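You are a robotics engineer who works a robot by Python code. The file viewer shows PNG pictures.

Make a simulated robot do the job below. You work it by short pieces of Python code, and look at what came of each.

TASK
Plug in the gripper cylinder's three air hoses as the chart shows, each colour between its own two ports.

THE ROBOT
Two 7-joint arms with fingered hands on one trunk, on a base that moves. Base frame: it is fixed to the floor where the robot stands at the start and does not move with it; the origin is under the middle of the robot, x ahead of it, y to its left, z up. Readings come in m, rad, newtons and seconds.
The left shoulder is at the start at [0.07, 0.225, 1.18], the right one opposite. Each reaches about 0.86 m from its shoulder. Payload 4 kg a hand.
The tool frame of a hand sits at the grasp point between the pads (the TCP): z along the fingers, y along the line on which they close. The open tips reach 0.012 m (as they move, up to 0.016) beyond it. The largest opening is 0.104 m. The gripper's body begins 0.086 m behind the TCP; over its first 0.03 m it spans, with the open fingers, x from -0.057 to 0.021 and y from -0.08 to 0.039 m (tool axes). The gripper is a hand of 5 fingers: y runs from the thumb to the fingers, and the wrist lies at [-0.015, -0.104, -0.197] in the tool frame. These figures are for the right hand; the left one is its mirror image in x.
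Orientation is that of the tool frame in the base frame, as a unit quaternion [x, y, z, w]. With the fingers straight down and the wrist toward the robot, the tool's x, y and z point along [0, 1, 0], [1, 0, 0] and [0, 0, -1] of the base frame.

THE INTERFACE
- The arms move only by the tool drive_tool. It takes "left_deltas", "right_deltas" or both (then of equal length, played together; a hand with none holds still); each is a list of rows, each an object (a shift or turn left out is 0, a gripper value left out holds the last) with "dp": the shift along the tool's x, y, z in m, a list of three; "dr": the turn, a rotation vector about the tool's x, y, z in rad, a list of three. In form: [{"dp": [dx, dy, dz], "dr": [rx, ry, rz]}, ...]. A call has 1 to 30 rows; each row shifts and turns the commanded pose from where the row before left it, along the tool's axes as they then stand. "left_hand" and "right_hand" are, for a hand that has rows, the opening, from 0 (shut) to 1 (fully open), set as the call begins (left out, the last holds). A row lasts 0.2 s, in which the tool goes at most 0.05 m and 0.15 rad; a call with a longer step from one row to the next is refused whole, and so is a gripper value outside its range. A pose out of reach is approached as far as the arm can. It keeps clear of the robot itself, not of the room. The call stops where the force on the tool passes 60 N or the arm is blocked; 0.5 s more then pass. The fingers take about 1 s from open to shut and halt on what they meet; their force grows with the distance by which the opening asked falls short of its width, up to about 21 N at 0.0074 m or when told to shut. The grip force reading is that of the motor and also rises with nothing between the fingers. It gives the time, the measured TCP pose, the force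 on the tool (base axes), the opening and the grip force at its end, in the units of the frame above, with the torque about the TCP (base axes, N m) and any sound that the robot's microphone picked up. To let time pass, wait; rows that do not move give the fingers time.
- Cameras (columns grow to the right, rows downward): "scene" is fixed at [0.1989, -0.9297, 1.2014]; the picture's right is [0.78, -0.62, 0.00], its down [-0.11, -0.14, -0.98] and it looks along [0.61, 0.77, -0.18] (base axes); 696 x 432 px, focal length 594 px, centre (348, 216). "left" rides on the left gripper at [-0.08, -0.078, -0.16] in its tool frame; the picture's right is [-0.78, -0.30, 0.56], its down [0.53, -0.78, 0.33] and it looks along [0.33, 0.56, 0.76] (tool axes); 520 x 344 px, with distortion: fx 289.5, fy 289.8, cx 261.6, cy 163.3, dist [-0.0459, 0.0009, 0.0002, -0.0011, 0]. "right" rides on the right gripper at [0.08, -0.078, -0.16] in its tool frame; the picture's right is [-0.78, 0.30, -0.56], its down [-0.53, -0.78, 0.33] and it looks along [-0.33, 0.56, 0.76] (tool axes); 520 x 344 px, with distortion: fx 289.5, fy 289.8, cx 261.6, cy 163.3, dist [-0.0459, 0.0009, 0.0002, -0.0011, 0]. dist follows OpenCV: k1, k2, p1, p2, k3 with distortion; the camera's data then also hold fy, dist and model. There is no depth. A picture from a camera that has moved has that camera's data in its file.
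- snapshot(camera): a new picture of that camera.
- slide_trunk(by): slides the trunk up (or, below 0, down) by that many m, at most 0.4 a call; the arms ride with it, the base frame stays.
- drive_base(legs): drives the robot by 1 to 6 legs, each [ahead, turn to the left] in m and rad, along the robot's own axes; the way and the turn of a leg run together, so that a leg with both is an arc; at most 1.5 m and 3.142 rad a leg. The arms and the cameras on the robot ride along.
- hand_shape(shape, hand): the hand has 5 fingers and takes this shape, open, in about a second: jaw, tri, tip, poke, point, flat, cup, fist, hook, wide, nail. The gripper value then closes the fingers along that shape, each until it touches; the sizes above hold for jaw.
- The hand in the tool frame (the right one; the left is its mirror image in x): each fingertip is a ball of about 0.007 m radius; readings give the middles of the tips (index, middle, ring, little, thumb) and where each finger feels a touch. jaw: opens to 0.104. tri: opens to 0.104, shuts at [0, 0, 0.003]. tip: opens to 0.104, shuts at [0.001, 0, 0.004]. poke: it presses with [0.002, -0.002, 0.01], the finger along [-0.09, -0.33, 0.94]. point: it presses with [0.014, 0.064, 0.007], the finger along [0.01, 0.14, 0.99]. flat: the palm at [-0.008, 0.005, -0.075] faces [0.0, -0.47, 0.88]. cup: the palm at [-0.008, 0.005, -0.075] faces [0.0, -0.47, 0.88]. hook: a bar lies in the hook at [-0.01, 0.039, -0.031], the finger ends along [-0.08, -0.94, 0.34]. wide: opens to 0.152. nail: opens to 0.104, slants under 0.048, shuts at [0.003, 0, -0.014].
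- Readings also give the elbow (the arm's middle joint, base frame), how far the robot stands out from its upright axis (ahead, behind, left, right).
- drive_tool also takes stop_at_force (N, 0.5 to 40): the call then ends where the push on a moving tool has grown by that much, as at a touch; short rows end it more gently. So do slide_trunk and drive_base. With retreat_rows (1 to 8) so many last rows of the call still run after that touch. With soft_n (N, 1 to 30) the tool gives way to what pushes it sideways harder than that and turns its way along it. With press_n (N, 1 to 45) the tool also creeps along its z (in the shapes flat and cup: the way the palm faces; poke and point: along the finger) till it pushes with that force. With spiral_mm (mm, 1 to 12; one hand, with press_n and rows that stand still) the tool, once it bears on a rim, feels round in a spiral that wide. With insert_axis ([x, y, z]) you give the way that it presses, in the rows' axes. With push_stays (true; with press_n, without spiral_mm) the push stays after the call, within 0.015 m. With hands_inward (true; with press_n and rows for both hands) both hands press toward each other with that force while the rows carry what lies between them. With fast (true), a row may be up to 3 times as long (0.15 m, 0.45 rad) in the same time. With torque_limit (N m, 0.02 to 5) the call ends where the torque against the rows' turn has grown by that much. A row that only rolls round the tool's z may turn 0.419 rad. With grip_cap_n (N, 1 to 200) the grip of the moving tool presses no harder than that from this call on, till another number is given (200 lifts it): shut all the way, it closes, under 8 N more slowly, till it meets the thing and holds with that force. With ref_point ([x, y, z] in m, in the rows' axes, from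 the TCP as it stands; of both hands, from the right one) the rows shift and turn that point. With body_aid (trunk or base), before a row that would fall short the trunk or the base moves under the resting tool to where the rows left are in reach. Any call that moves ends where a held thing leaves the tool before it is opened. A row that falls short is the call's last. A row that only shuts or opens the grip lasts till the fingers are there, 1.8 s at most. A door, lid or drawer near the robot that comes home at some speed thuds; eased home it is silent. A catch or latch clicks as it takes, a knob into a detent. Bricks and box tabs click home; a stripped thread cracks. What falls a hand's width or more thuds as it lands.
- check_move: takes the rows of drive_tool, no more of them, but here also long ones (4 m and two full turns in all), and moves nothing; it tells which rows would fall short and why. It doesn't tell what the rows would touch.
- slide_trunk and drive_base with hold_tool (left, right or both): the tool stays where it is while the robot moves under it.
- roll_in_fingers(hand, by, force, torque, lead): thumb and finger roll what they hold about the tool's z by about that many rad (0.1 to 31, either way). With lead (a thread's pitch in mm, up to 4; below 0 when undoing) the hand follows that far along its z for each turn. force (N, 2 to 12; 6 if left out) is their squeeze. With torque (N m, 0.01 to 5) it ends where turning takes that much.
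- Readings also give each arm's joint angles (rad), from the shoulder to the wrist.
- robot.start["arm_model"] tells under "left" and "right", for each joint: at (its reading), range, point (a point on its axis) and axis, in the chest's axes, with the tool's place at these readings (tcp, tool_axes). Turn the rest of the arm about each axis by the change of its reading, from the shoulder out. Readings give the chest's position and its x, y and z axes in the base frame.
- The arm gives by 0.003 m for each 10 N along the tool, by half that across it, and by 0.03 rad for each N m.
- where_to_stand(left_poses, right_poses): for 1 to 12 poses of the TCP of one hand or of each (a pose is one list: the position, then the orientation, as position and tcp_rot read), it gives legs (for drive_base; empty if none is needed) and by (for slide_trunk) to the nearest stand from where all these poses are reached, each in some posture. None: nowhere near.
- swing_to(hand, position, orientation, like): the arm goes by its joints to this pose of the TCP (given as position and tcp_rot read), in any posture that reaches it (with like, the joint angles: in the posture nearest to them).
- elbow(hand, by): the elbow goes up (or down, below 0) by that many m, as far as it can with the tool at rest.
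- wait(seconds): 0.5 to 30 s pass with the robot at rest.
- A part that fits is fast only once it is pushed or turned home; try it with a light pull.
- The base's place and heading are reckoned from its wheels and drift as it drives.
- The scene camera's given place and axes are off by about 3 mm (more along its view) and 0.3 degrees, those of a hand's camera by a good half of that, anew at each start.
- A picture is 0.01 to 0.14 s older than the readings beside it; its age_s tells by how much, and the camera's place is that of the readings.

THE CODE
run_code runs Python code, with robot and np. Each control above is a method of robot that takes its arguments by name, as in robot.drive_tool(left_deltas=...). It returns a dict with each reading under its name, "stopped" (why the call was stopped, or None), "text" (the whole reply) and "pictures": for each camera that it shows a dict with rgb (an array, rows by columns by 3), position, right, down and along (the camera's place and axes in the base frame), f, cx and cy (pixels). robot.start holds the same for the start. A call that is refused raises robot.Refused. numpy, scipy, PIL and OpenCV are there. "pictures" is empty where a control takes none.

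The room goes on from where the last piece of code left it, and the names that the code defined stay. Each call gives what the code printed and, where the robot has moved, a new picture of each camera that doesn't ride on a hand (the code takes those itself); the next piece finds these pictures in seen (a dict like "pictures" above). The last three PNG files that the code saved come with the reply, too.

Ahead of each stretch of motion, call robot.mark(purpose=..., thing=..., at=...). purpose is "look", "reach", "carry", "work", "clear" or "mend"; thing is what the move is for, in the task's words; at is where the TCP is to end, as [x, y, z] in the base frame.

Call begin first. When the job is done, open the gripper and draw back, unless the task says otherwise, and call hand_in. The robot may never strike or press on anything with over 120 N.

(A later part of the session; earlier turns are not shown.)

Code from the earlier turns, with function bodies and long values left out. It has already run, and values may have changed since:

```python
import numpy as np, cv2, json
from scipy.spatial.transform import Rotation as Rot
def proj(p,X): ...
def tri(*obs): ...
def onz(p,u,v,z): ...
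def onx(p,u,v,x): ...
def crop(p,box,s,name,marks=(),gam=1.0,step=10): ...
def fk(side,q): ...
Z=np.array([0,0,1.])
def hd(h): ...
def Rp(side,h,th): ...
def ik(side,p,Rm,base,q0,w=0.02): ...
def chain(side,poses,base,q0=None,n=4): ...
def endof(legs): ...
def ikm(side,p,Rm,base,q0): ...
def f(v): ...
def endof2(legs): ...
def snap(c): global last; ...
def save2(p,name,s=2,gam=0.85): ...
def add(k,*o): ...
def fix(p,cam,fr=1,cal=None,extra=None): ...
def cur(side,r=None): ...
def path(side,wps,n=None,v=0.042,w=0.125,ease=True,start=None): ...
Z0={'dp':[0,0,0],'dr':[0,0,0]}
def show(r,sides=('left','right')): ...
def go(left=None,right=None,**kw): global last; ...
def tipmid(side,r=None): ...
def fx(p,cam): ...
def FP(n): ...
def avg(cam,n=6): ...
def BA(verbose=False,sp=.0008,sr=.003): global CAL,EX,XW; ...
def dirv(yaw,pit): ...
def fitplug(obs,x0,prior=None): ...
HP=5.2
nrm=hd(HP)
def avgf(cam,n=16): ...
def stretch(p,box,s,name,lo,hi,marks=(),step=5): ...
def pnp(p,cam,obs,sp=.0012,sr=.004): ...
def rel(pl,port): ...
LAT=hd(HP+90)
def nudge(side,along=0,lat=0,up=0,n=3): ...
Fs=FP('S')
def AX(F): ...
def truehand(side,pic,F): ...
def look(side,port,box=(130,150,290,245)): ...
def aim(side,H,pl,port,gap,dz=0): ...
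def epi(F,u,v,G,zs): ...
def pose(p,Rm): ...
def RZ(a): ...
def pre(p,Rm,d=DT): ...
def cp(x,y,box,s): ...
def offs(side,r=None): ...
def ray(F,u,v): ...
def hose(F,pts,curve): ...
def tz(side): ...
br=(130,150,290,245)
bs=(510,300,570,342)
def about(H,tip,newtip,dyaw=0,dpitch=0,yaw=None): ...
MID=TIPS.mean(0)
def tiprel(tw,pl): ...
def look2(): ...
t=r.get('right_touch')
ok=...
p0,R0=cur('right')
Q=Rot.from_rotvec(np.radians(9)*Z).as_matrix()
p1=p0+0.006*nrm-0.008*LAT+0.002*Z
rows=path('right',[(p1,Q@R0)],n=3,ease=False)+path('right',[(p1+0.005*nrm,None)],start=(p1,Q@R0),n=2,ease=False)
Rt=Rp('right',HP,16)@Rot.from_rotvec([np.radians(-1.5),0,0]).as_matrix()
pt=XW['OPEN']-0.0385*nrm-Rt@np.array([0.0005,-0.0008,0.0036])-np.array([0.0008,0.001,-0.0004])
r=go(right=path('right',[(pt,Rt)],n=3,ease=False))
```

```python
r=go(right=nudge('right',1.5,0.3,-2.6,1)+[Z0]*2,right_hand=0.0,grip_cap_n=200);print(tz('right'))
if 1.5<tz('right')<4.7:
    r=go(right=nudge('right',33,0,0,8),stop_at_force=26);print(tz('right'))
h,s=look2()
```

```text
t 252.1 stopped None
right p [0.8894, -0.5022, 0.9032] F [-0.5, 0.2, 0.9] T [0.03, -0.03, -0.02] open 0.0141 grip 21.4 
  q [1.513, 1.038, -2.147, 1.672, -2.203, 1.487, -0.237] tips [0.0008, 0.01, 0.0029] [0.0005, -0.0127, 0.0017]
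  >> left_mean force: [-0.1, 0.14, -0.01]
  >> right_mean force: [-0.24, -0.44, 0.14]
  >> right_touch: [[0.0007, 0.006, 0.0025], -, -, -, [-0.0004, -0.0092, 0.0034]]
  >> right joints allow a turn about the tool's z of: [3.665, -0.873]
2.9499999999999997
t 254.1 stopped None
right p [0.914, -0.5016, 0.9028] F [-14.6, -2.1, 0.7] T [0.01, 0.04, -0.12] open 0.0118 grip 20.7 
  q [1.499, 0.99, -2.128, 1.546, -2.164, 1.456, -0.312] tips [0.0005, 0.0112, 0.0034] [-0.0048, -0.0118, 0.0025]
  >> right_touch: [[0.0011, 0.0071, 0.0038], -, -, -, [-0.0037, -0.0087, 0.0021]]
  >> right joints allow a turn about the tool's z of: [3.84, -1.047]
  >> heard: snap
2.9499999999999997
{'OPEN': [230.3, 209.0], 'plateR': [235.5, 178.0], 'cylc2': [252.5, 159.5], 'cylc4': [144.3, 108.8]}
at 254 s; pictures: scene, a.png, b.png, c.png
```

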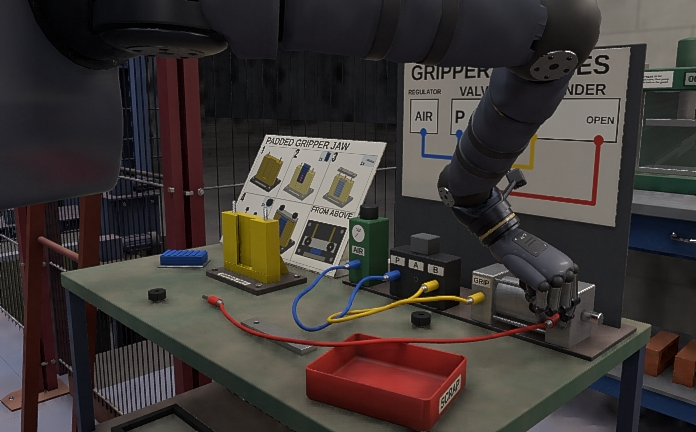

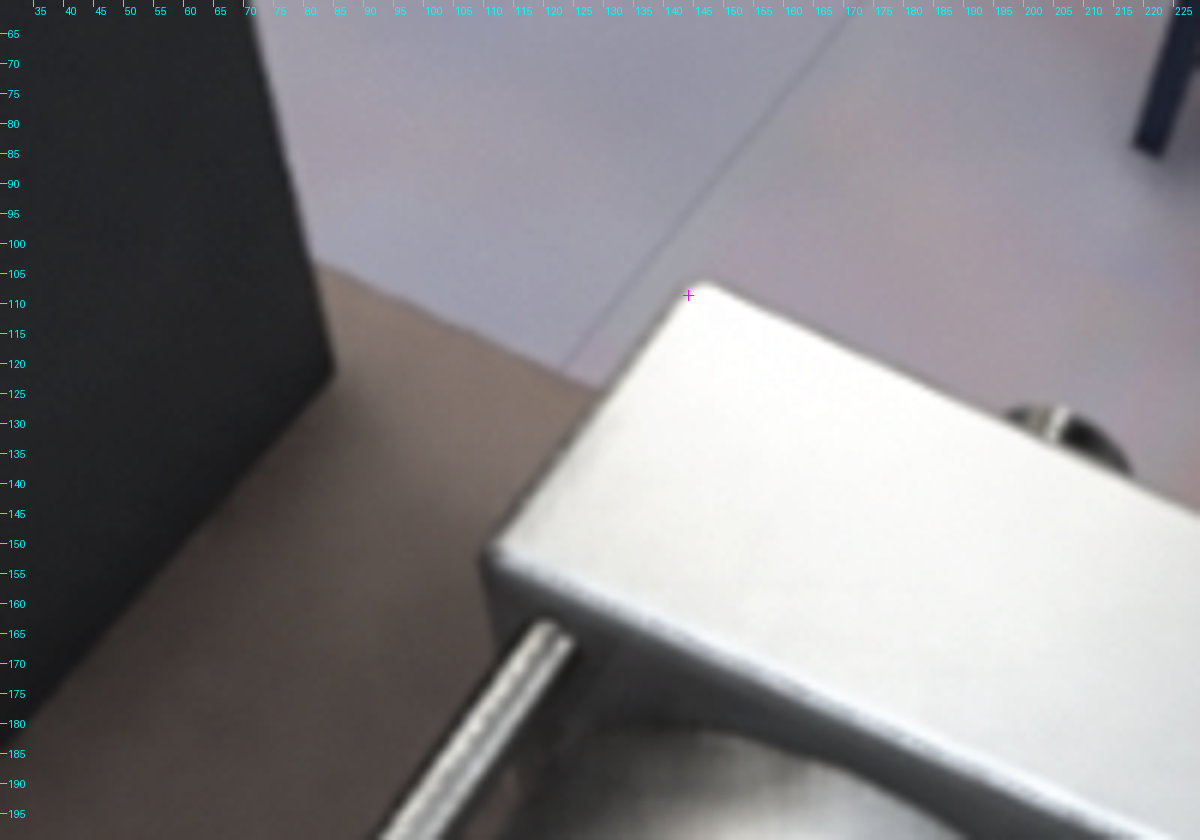

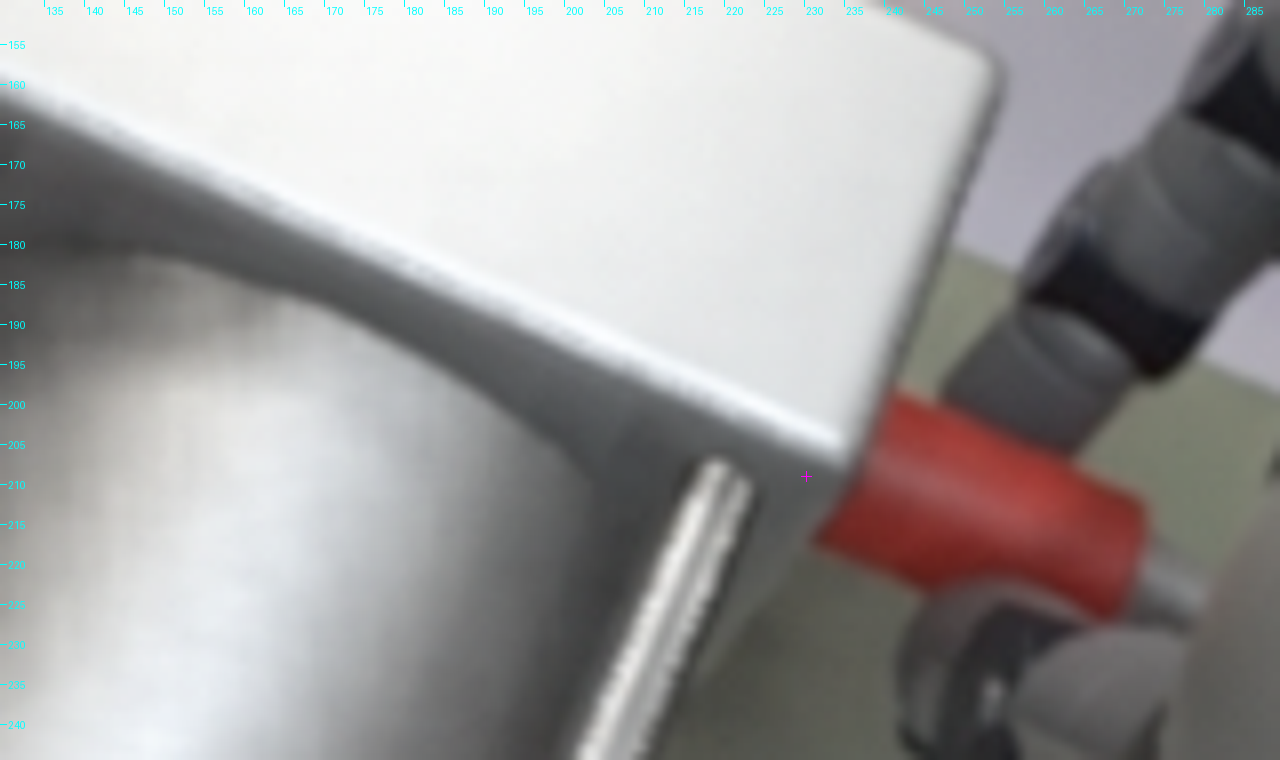

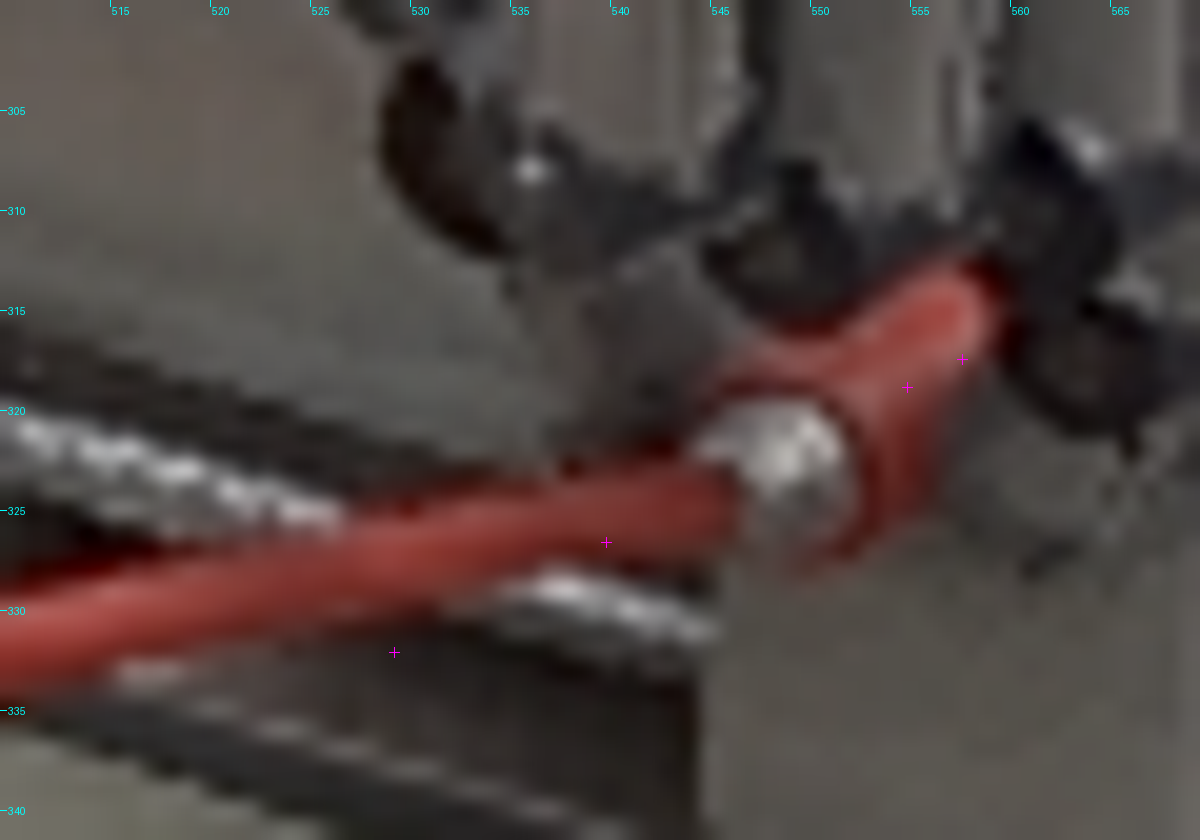

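```python
robot.mark(purpose="work",thing="red plug in port OPEN, light pull",at=[0.91,-0.501,0.903])
r=go(right=nudge('right',-14,0,0,4)+[Z0]*2)
s=avgf('scene',8);crop(s,(190,280,270,335),15,'a.png',gam=0.7,step=5);crop(s,bs,20,'c.png',gam=0.7,step=5)
crop(s,(190,260,600,432),3,'b.png',gam=0.7,step=10)
```

```text
t 255.4 stopped None
right p [0.9117, -0.5009, 0.9019] F [4.5, -1.6, 1.3] T [-0.04, 0.03, -0.04] open 0.0118 grip 21.6 
  q [1.503, 1.009, -2.128, 1.588, -2.187, 1.463, -0.284] tips [0.0024, 0.011, 0.0041] [-0.0007, -0.0129, 0.0014]
  >> left_mean force: [0.66, -0.19, -0.03]
  >> right_mean force: [4.02, -2.19, 0.53]
  >> right_touch: [[0.0019, 0.0065, 0.0025], -, -, -, [-0.0014, -0.0077, 0.0024]]
  >> right joints allow a turn about the tool's z of: [3.84, -0.873]
at 255 s; pictures: scene, a.png, c.png, b.png
```

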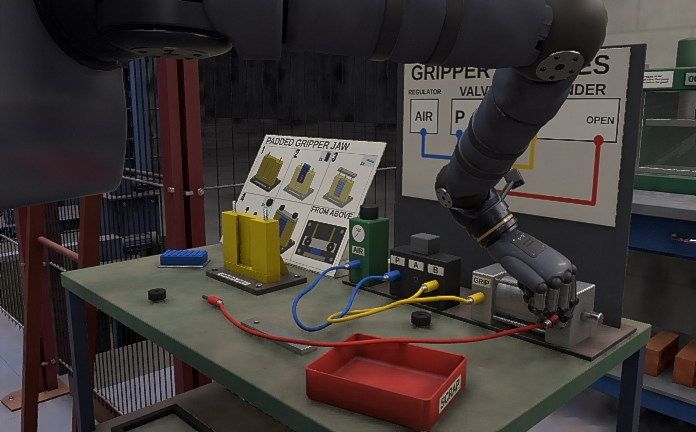

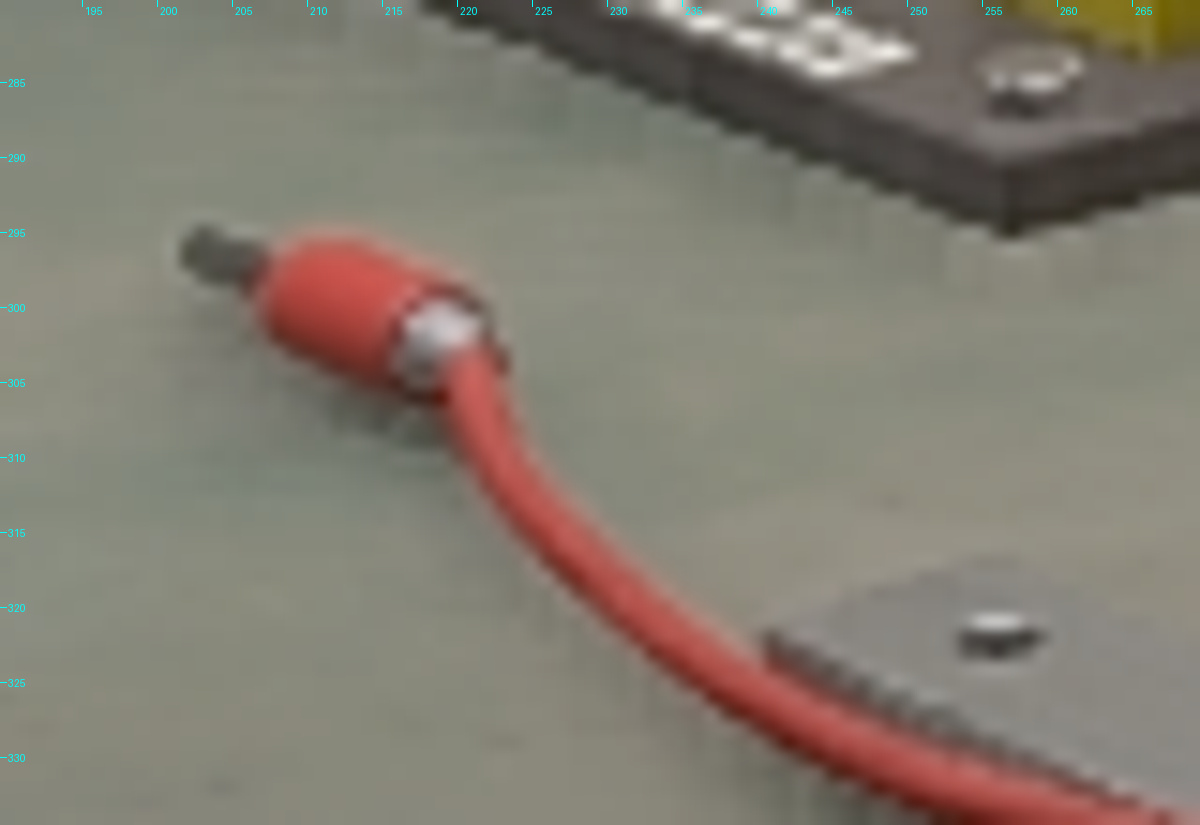

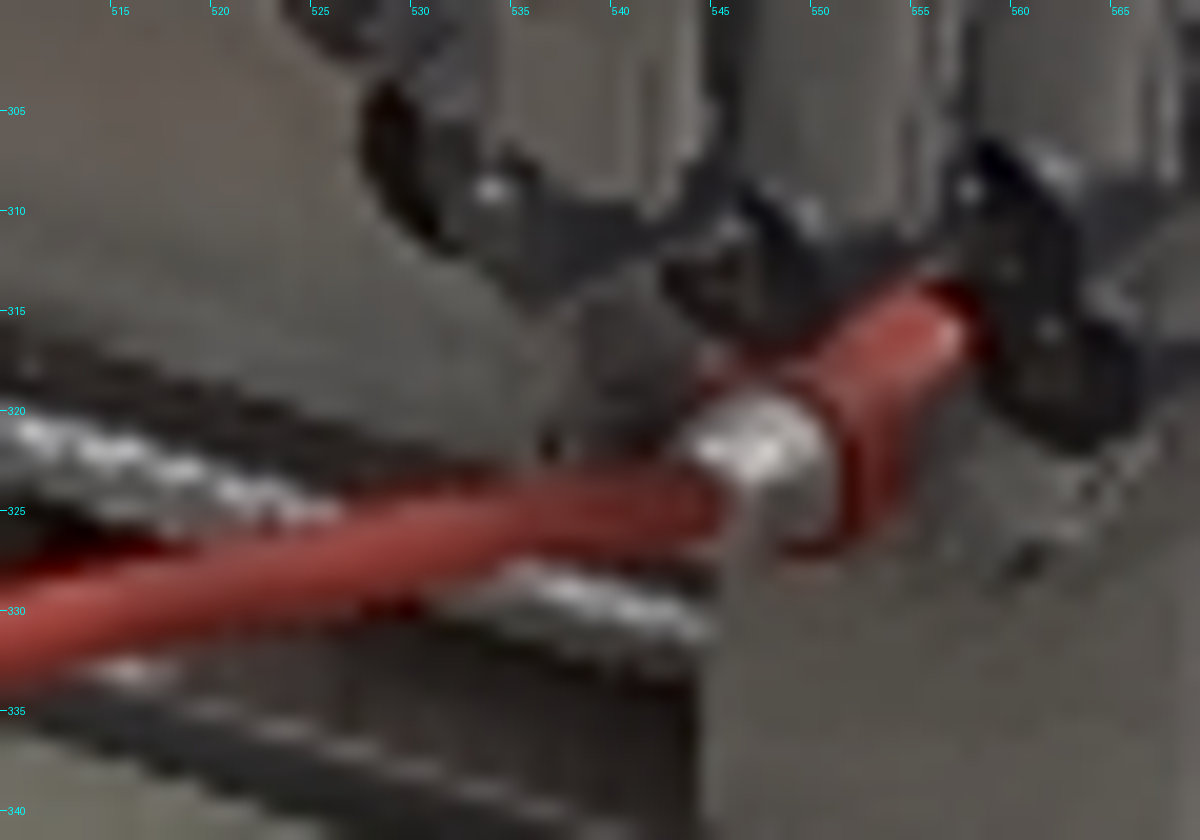

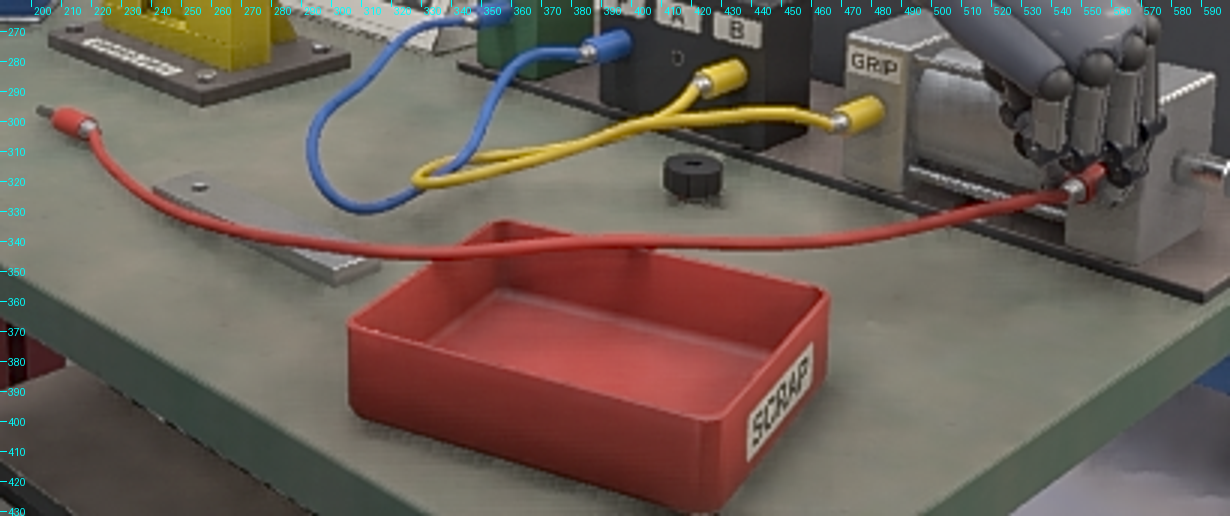

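```python
b5=(190,280,270,335)
T=[onz(Fs,*cp(x,y,b5,15),0.8575) for x,y in [(195,248),(438,345)]];print(T,np.linalg.norm(T[0]-T[1]))
d=T[0]-T[1];hy=np.degrees(np.arctan2(d[1],d[0]));print(hy)
def Rq(h,t,ro=-0.7): return Rp('right',h,t)@Rot.from_rotvec([np.radians(ro),0,0]).as_matrix()
robot.mark(purpose="clear",thing="red plug in port OPEN",at=[0.89,-0.49,0.97])
r=go(right=nudge('right',2.5,0,0,1)+[Z0],right_hand=0.22)
p0,R0=cur('right');pin=T[1]+0.0095*hd(hy);Rg=Rq(hy,5)
pp=pin+[0,-0.003,0.045]
rows=path('right',[(p0+[-0.008,0,0.04],None),((0.86,-0.43,0.99),Rp('right',15,14)),((0.72,-0.18,0.99),Rq(65,8)),(pp+[0.005,-0.02,0.035],Rq(hy-4,5)),(pp,Rg)])
down=path('right',[(pin+[0,0,0.004],Rg),(pin+[0.003,-0.006,0.035],Rg),((0.66,-0.07,0.98),Rq(80,10)),((0.75,-0.20,0.975),Rq(35,8)),((0.845,-0.245,0.904),Rq(5,4))],start=(pp,Rg),v=0.049,w=0.147,ease=False)
c=robot.check_move(right_deltas=rows)['text'];print(len(rows),c[:300])
def longrows(wps,start):
    out=[];p,Rm=start
    for q,Rn in wps:
        out.append({'dp':list(map(float,Rm.T@(np.array(q)-p))),'dr':list(map(float,Rot.from_matrix(Rm.T@Rn).as_rotvec()))});p,Rm=np.array(q),Rn
    return out
print(robot.check_move(right_deltas=rows+longrows([(pin+[0,0,0.004],Rg),((0.66,-0.07,0.98),Rq(80,10)),((0.75,-0.20,0.975),Rq(35,8)),((0.845,-0.245,0.904),Rq(5,4)),((0.892,-0.241,0.904),Rq(5,15))],(pp,Rg)))['text'][:400])
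```

```text
[array([0.6346, 0.0209, 0.8575]), array([ 0.6412, -0.0289,  0.8575])] 0.050182160636821176
97.58177135907087
t 256.3 stopped None
right p [0.9103, -0.5005, 0.9016] F [-0.7, 0.5, -0.5] T [0.01, -0.01, 0.02] open 0.0236 grip 0.1 
  q [1.501, 1.004, -2.126, 1.583, -2.183, 1.461, -0.288] tips [0.0018, 0.0155, 0.0028] [-0.0012, -0.0167, 0.0022]
  >> right joints allow a turn about the tool's z of: [3.84, -1.047]
18 every row is in reach
right fingertips at the last pose, as now bent (base frame): [[0.658, -0.017, 0.901], [0.641, -0.035, 0.961], [0.641, -0.053, 0.967], [0.641, -0.065, 0.97], [0.625, -0.024, 0.901]]
every row is in reach
right fingertips at the last pose, as now bent (base frame): [[0.897, -0.257, 0.903], [0.87, -0.24, 0.96], [0.852, -0.24, 0.962], [0.839, -0.239, 0.963], [0.892, -0.224, 0.903]]
at 256 s; pictures: scene
```

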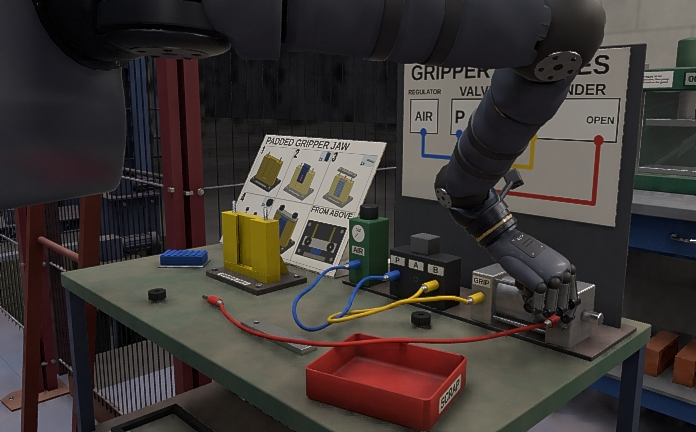

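```python
robot.mark(purpose="reach",thing="red hose's second plug",at=[float(pin[0]),float(pin[1]),0.862])
r=go(right=rows)
h=avgf('right',4);F=fx(h,'right');s=avgf('scene',8)
crop(h,(0,0,520,344),2,'a.png',gam=0.75,step=20,marks=[proj(F,XW[k]) for k in ('jawbolt','nut2')])
crop(h,(130,150,290,290),7,'b.png',gam=0.75,step=5,marks=[proj(F,t) for t in T])
crop(s,(400,240,620,370),6,'c.png',gam=0.7,step=10)
```

```text
t 260.5 stopped None
right p [0.6421, -0.0195, 0.9028] F [-0.3, -0.2, -0.3] T [0.01, -0.01, -0.02] open 0.0214 grip 0.1 
  q [1.489, 0.0, -2.098, 1.698, -2.349, 1.405, -0.801] tips [0.0, 0.0188, 0.0048] [0.0003, -0.0192, 0.0027]
  >> right joints allow a turn about the tool's z of: [5.061, -2.094]
at 260 s; pictures: scene, a.png, b.png, c.png
```

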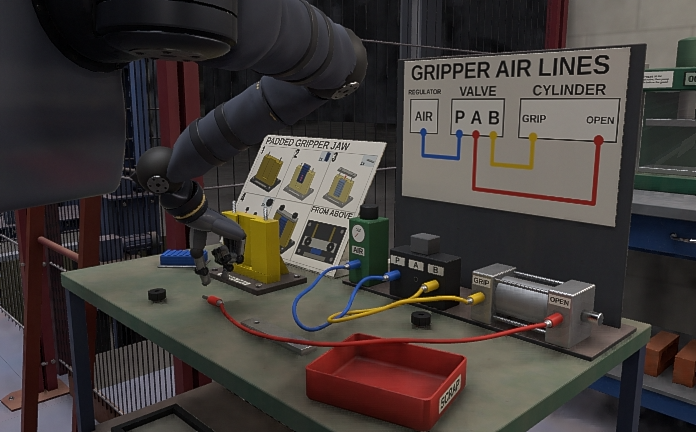

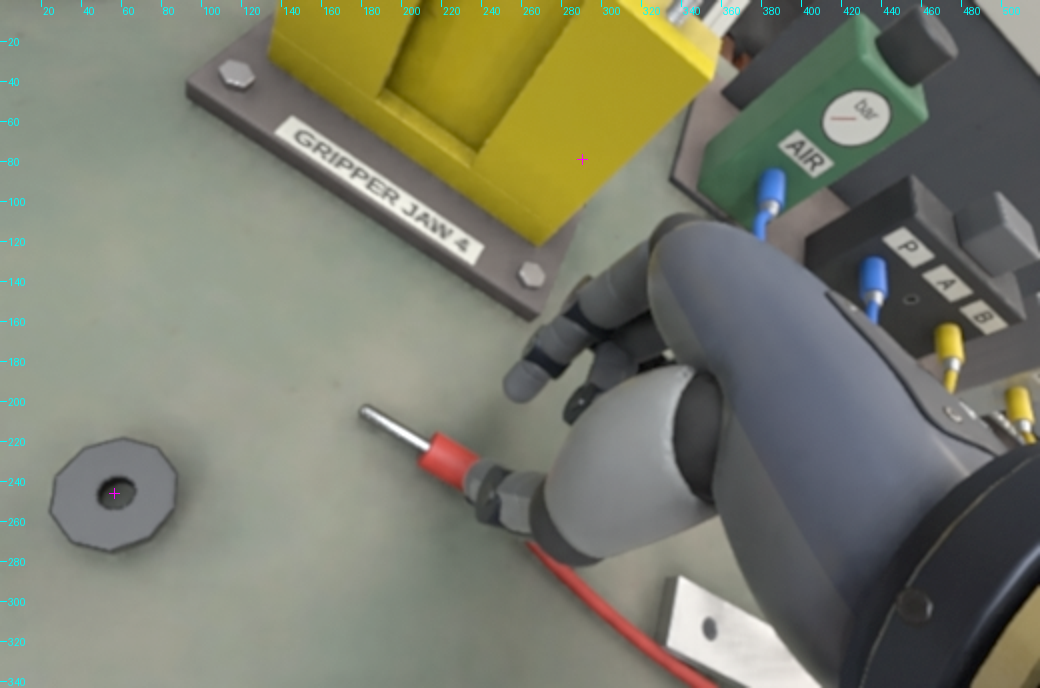

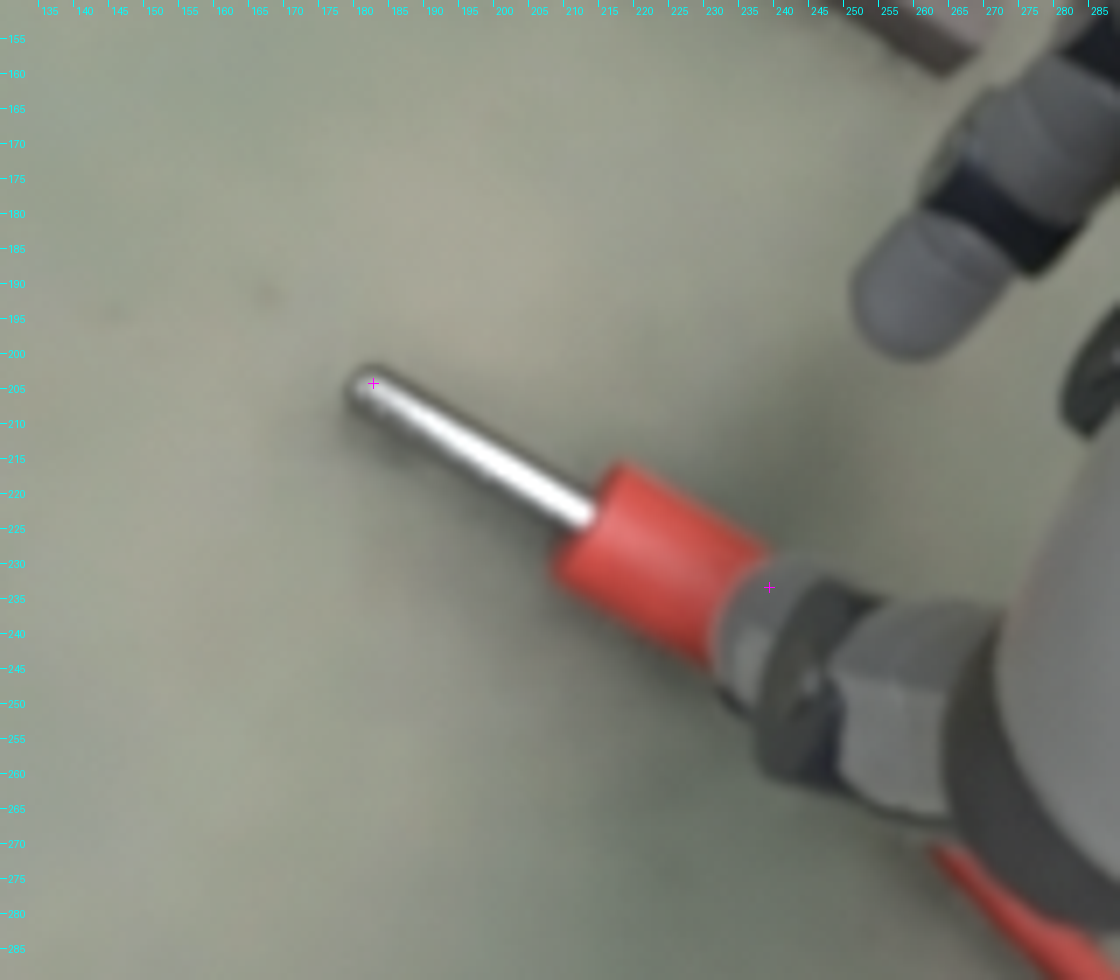

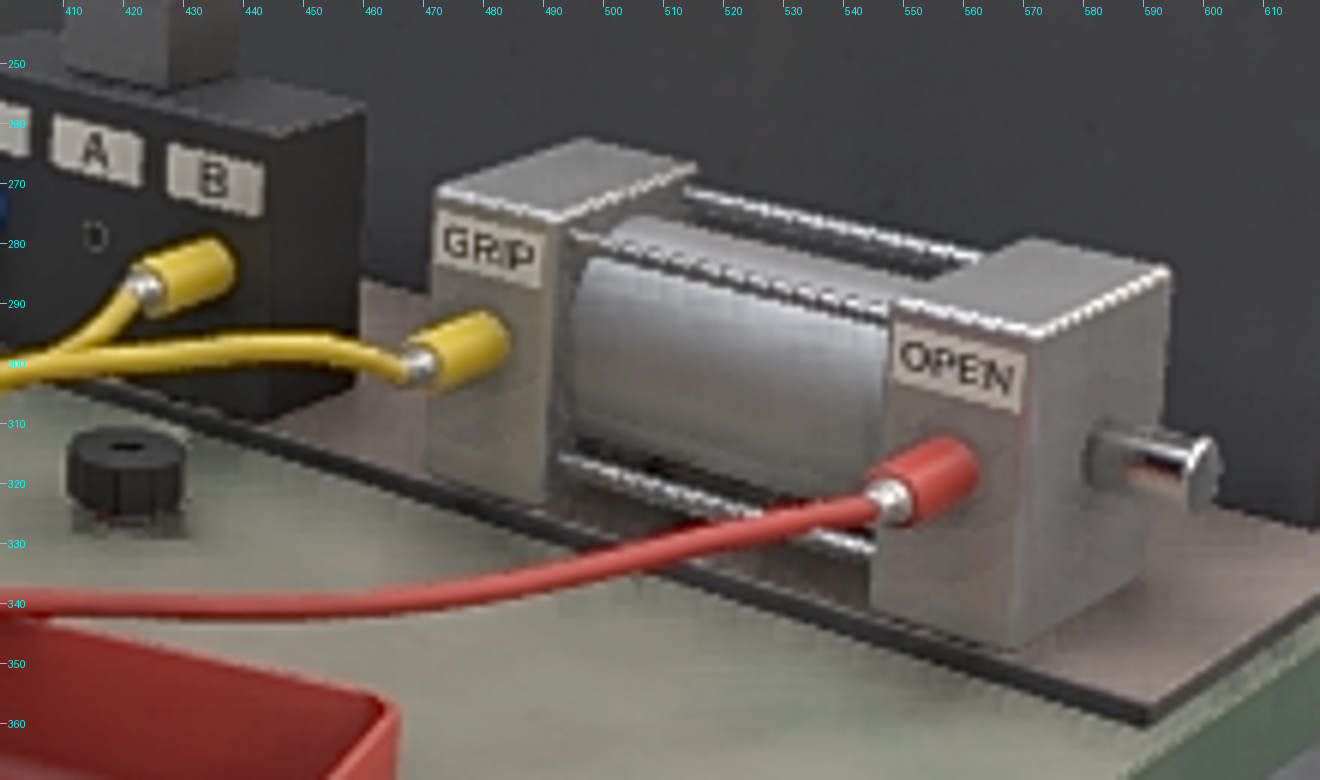

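```python
bx=(130,150,290,290)
F=fix(h,'right',extra=np.array([-0.0008,0.0008,-0.0002,-0.001,-0.0008,0.0002]))
print(proj(F,XW['nut2']),proj(F,XW['A']))
ob=[(F,0,*cp(348,373,bx,7),.6,.3),(F,0.030,*cp(586,517,bx,7),.6,.3),(F,0.05,*cp(745,613,bx,7),10,.4),(Fs,0.003,*cp(205,250,b5,15),.8,.4),(Fs,0.058,*cp(438,345,b5,15),.8,.4)]
pl=fitplug(ob,[0.635,0.023,0.857,97,0]);d=dirv(*pl[3:]);pin=pl[:3]-0.048*d;print(pin)
T=[onz(F,*cp(x,y,bx,7),0.8575) for x,y in [(348,373),(586,517)]];dd=T[0]-T[1];print(T,np.linalg.norm(dd),np.degrees(np.arctan2(dd[1],dd[0])))
H=truehand('right',h,F)
```

```text
[ 58.955  244.5014] [456.7484 147.168 ]
tip [0.6324 0.0239 0.8576] yaw 92.3 pitch -3.2 res [-0.2 -0.2 -0.6 -0.5  0.1 -0.6  2.1  1.5  2.6  1.3]
[ 0.6344 -0.024   0.8603]
[array([0.6324, 0.024 , 0.8575]), array([ 0.6342, -0.0061,  0.8575])] 0.030164772337806775 93.41139379016806
at 260 s; pictures: none, as the robot has not moved
```

```python
b6=(196,288,232,314)
crop(s,b6,34,'a.png',gam=0.8,step=2)
def circ(F,c,d,r,n=40):
    a=np.cross(d,Z);a/=np.linalg.norm(a);b=np.cross(d,a);return [proj(F,c+r*(np.cos(t)*a+np.sin(t)*b)) for t in np.linspace(0,2*np.pi,n)]
for pit in (0,-3,-6):
    d=dirv(93,pit);tip=np.array([0.6324,0.024,0.8575+0.03*np.sin(np.radians(pit))])
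    print(pit,[np.round(proj(Fs,tip-k*d),1) for k in (0.003,0.03,0.058,0.067)])
```

```text
0 [array([201.4, 296.2]), array([208.9, 300. ]), array([217., 304.]), array([219.6, 305.3])]
-3 [array([201.4, 297. ]), array([208.9, 299.9]), array([216.9, 303.1]), array([219.6, 304.2])]
-6 [array([201.5, 297.8]), array([208.9, 299.9]), array([216.8, 302.3]), array([219.4, 303.1])]
at 260 s; pictures: a.png
```

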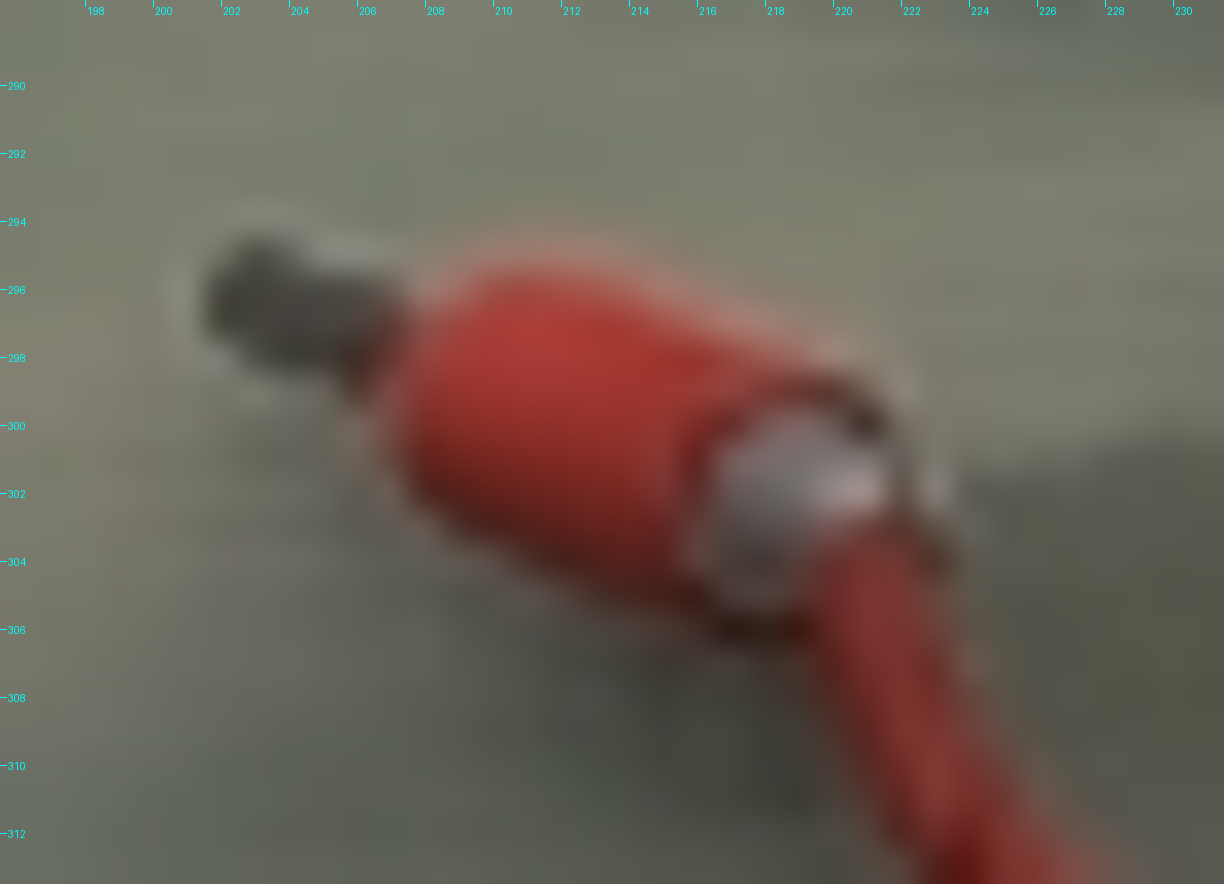

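```python
pl=np.array([0.6324,0.024,0.8559,93,-3.2]);d=dirv(93,-3.2);pin=pl[:3]-0.0485*d
Rg=Rq(93,12,-0.5);pg=pin-Rg@MID;pg[2]=0.868
r=go(right=path('right',[(pg+[0,0,0.012],Rg),(pg,Rg)],start=H,n=4))
h=avgf('right',3);F=fix(h,'right',extra=np.array([-0.0008,0.0008,-0.0002,-0.001,-0.0008,0.0002]));s=avgf('scene',4)
crop(h,br,8,'b.png',gam=0.75,step=5,marks=[proj(F,pl[:3]-k*d) for k in (0,.03,.058)])
crop(s,(190,275,245,320),18,'c.png',gam=0.7,step=5)
```

```text
t 261.7 stopped None
right p [0.6359, -0.0281, 0.8683] F [-0.1, -0.2, -0.3] T [0.0, 0.01, 0.01] open 0.0214 grip 0.0 
  q [1.398, 0.03, -2.14, 1.709, -2.496, 1.386, -0.613] tips [0.0, 0.0188, 0.0048] [0.0003, -0.0192, 0.0027]
  >> right joints allow a turn about the tool's z of: [5.061, -0.524]
at 262 s; pictures: scene, b.png, c.png
```

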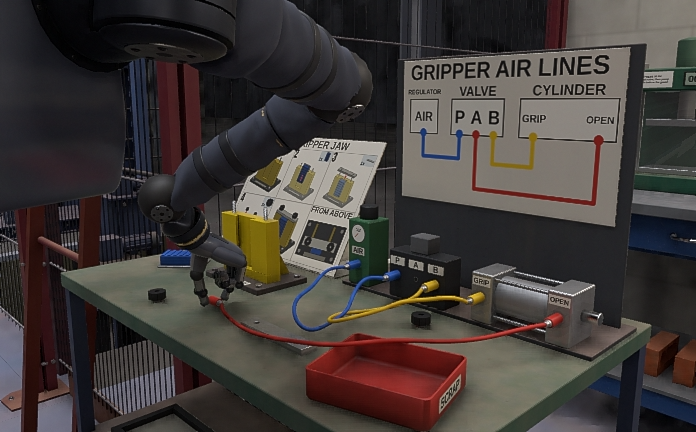

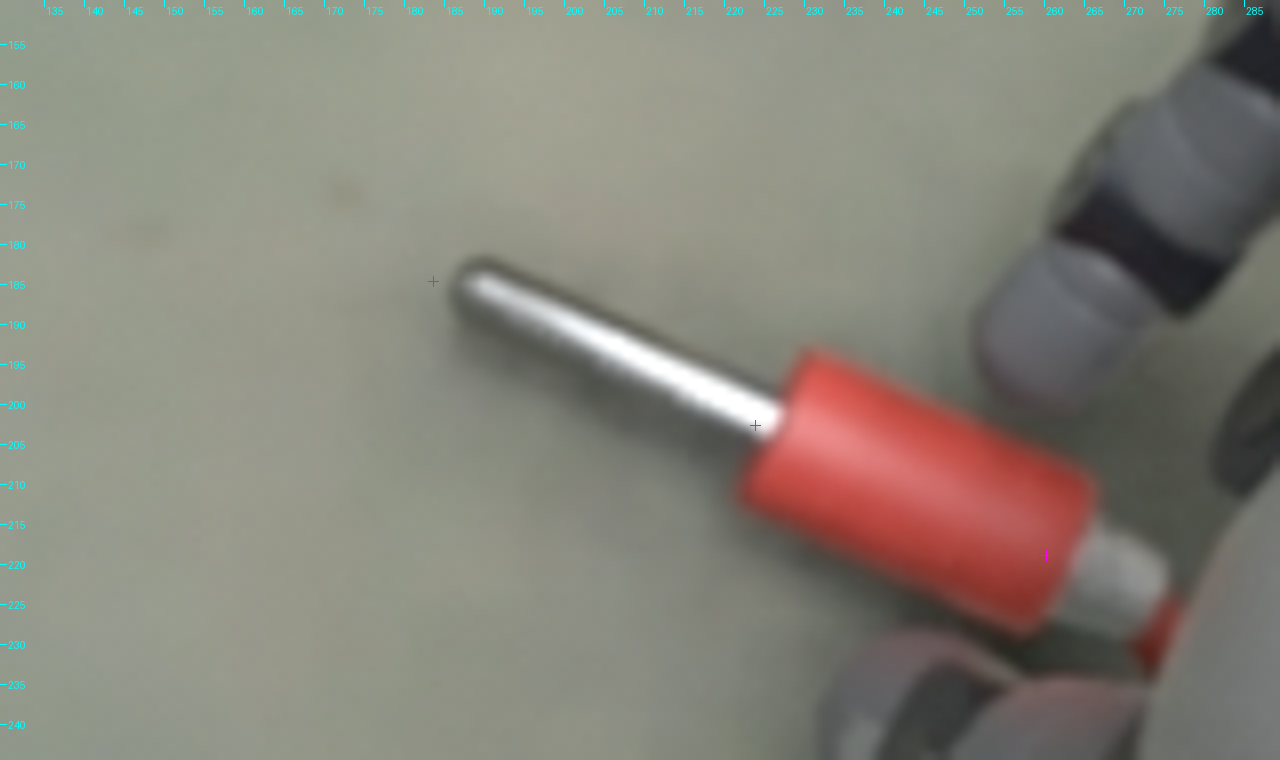

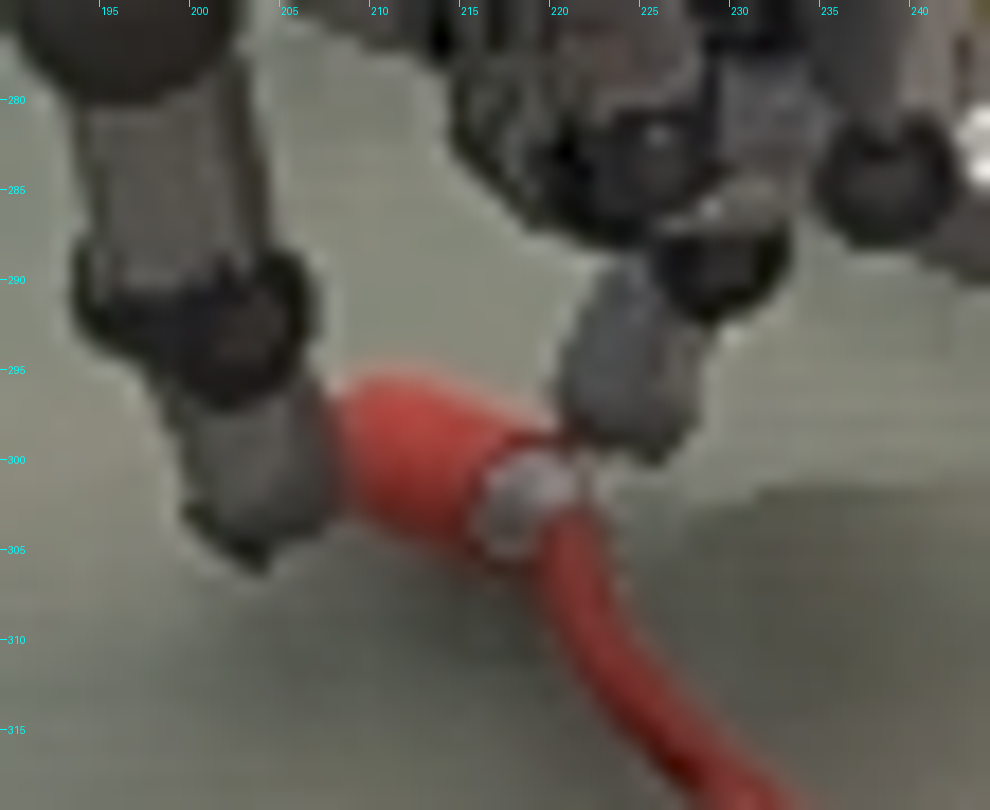

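```python
H=truehand('right',h,F);T=[onz(F,*cp(451,277,br,8),0.8559),onz(F,*cp(773,423,br,8),0.8575),onz(F,*cp(1066,560,br,8),0.8591)]
d=T[0]-T[2];print(np.linalg.norm(d),np.degrees(np.arctan2(d[1],d[0])));d/=np.linalg.norm(d);pin=T[1]-0.0182*d
e=pin-(H[0]+H[1]@np.array([0.0006,-0.0008,0.0036]));print(e);e[2]=0
p0,R0=cur('right')
rows=path('right',[(p0+e+[0,0,-0.003],None)],n=1,ease=False)+path('right',[(p0+e+[0,0,-0.009],None)],start=(p0+e+[0,0,-0.003],R0),n=5,ease=False)
r=go(right=rows,stop_at_force=1.8)
r=go(right=[Z0]*5,right_hand=0.0,grip_cap_n=7);print(tz('right'))
h=avgf('right',2);s=avgf('scene',3)
crop(h,br,8,'b.png',gam=0.75,step=5);crop(s,(190,275,245,320),18,'c.png',gam=0.7,step=5)
```

```text
0.05868591379200502 92.4170763409072
[ 0.0019  0.0011 -0.0058]
t 263.2 stopped stopped in row 5 (right hand): the force on the tool changed by as much as was asked; the commanded pose now lies on the row's line, as far along as the tool got
right p [0.6381, -0.0257, 0.8623] F [0.5, -0.1, 1.0] T [0.0, 0.03, -0.02] open 0.0221 grip 0.1 
  q [1.388, 0.024, -2.145, 1.686, -2.501, 1.372, -0.618] tips [0.0, 0.0188, 0.0048] [0.0003, -0.0192, 0.0027]
  >> right joints allow a turn about the tool's z of: [5.061, -0.524]
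  >> stopped in row 5 (right hand): the force on the tool changed by as much as was asked; the commanded pose now lies on the row's line, as far along as the tool got
t 265.1 stopped None
right p [0.6392, -0.0253, 0.8627] F [-0.6, -0.5, -0.4] T [-0.03, 0.02, -0.03] open 0.0098 grip 6.8 
  q [1.388, 0.024, -2.145, 1.686, -2.503, 1.372, -0.618] tips [0.0022, 0.011, 0.0038] [0.0003, -0.0143, 0.0028]
  >> left_mean force: [0.15, 0.02, 0.05]
  >> right_mean force: [-0.14, -0.12, 0.42]
  >> right_touch: [[0.0025, 0.0063, 0.0037], -, -, -, [0.0013, -0.008, 0.0032]]
  >> right joints allow a turn about the tool's z of: [5.061, -0.524]
3.4499999999999997
at 265 s; pictures: scene, b.png, c.png
```

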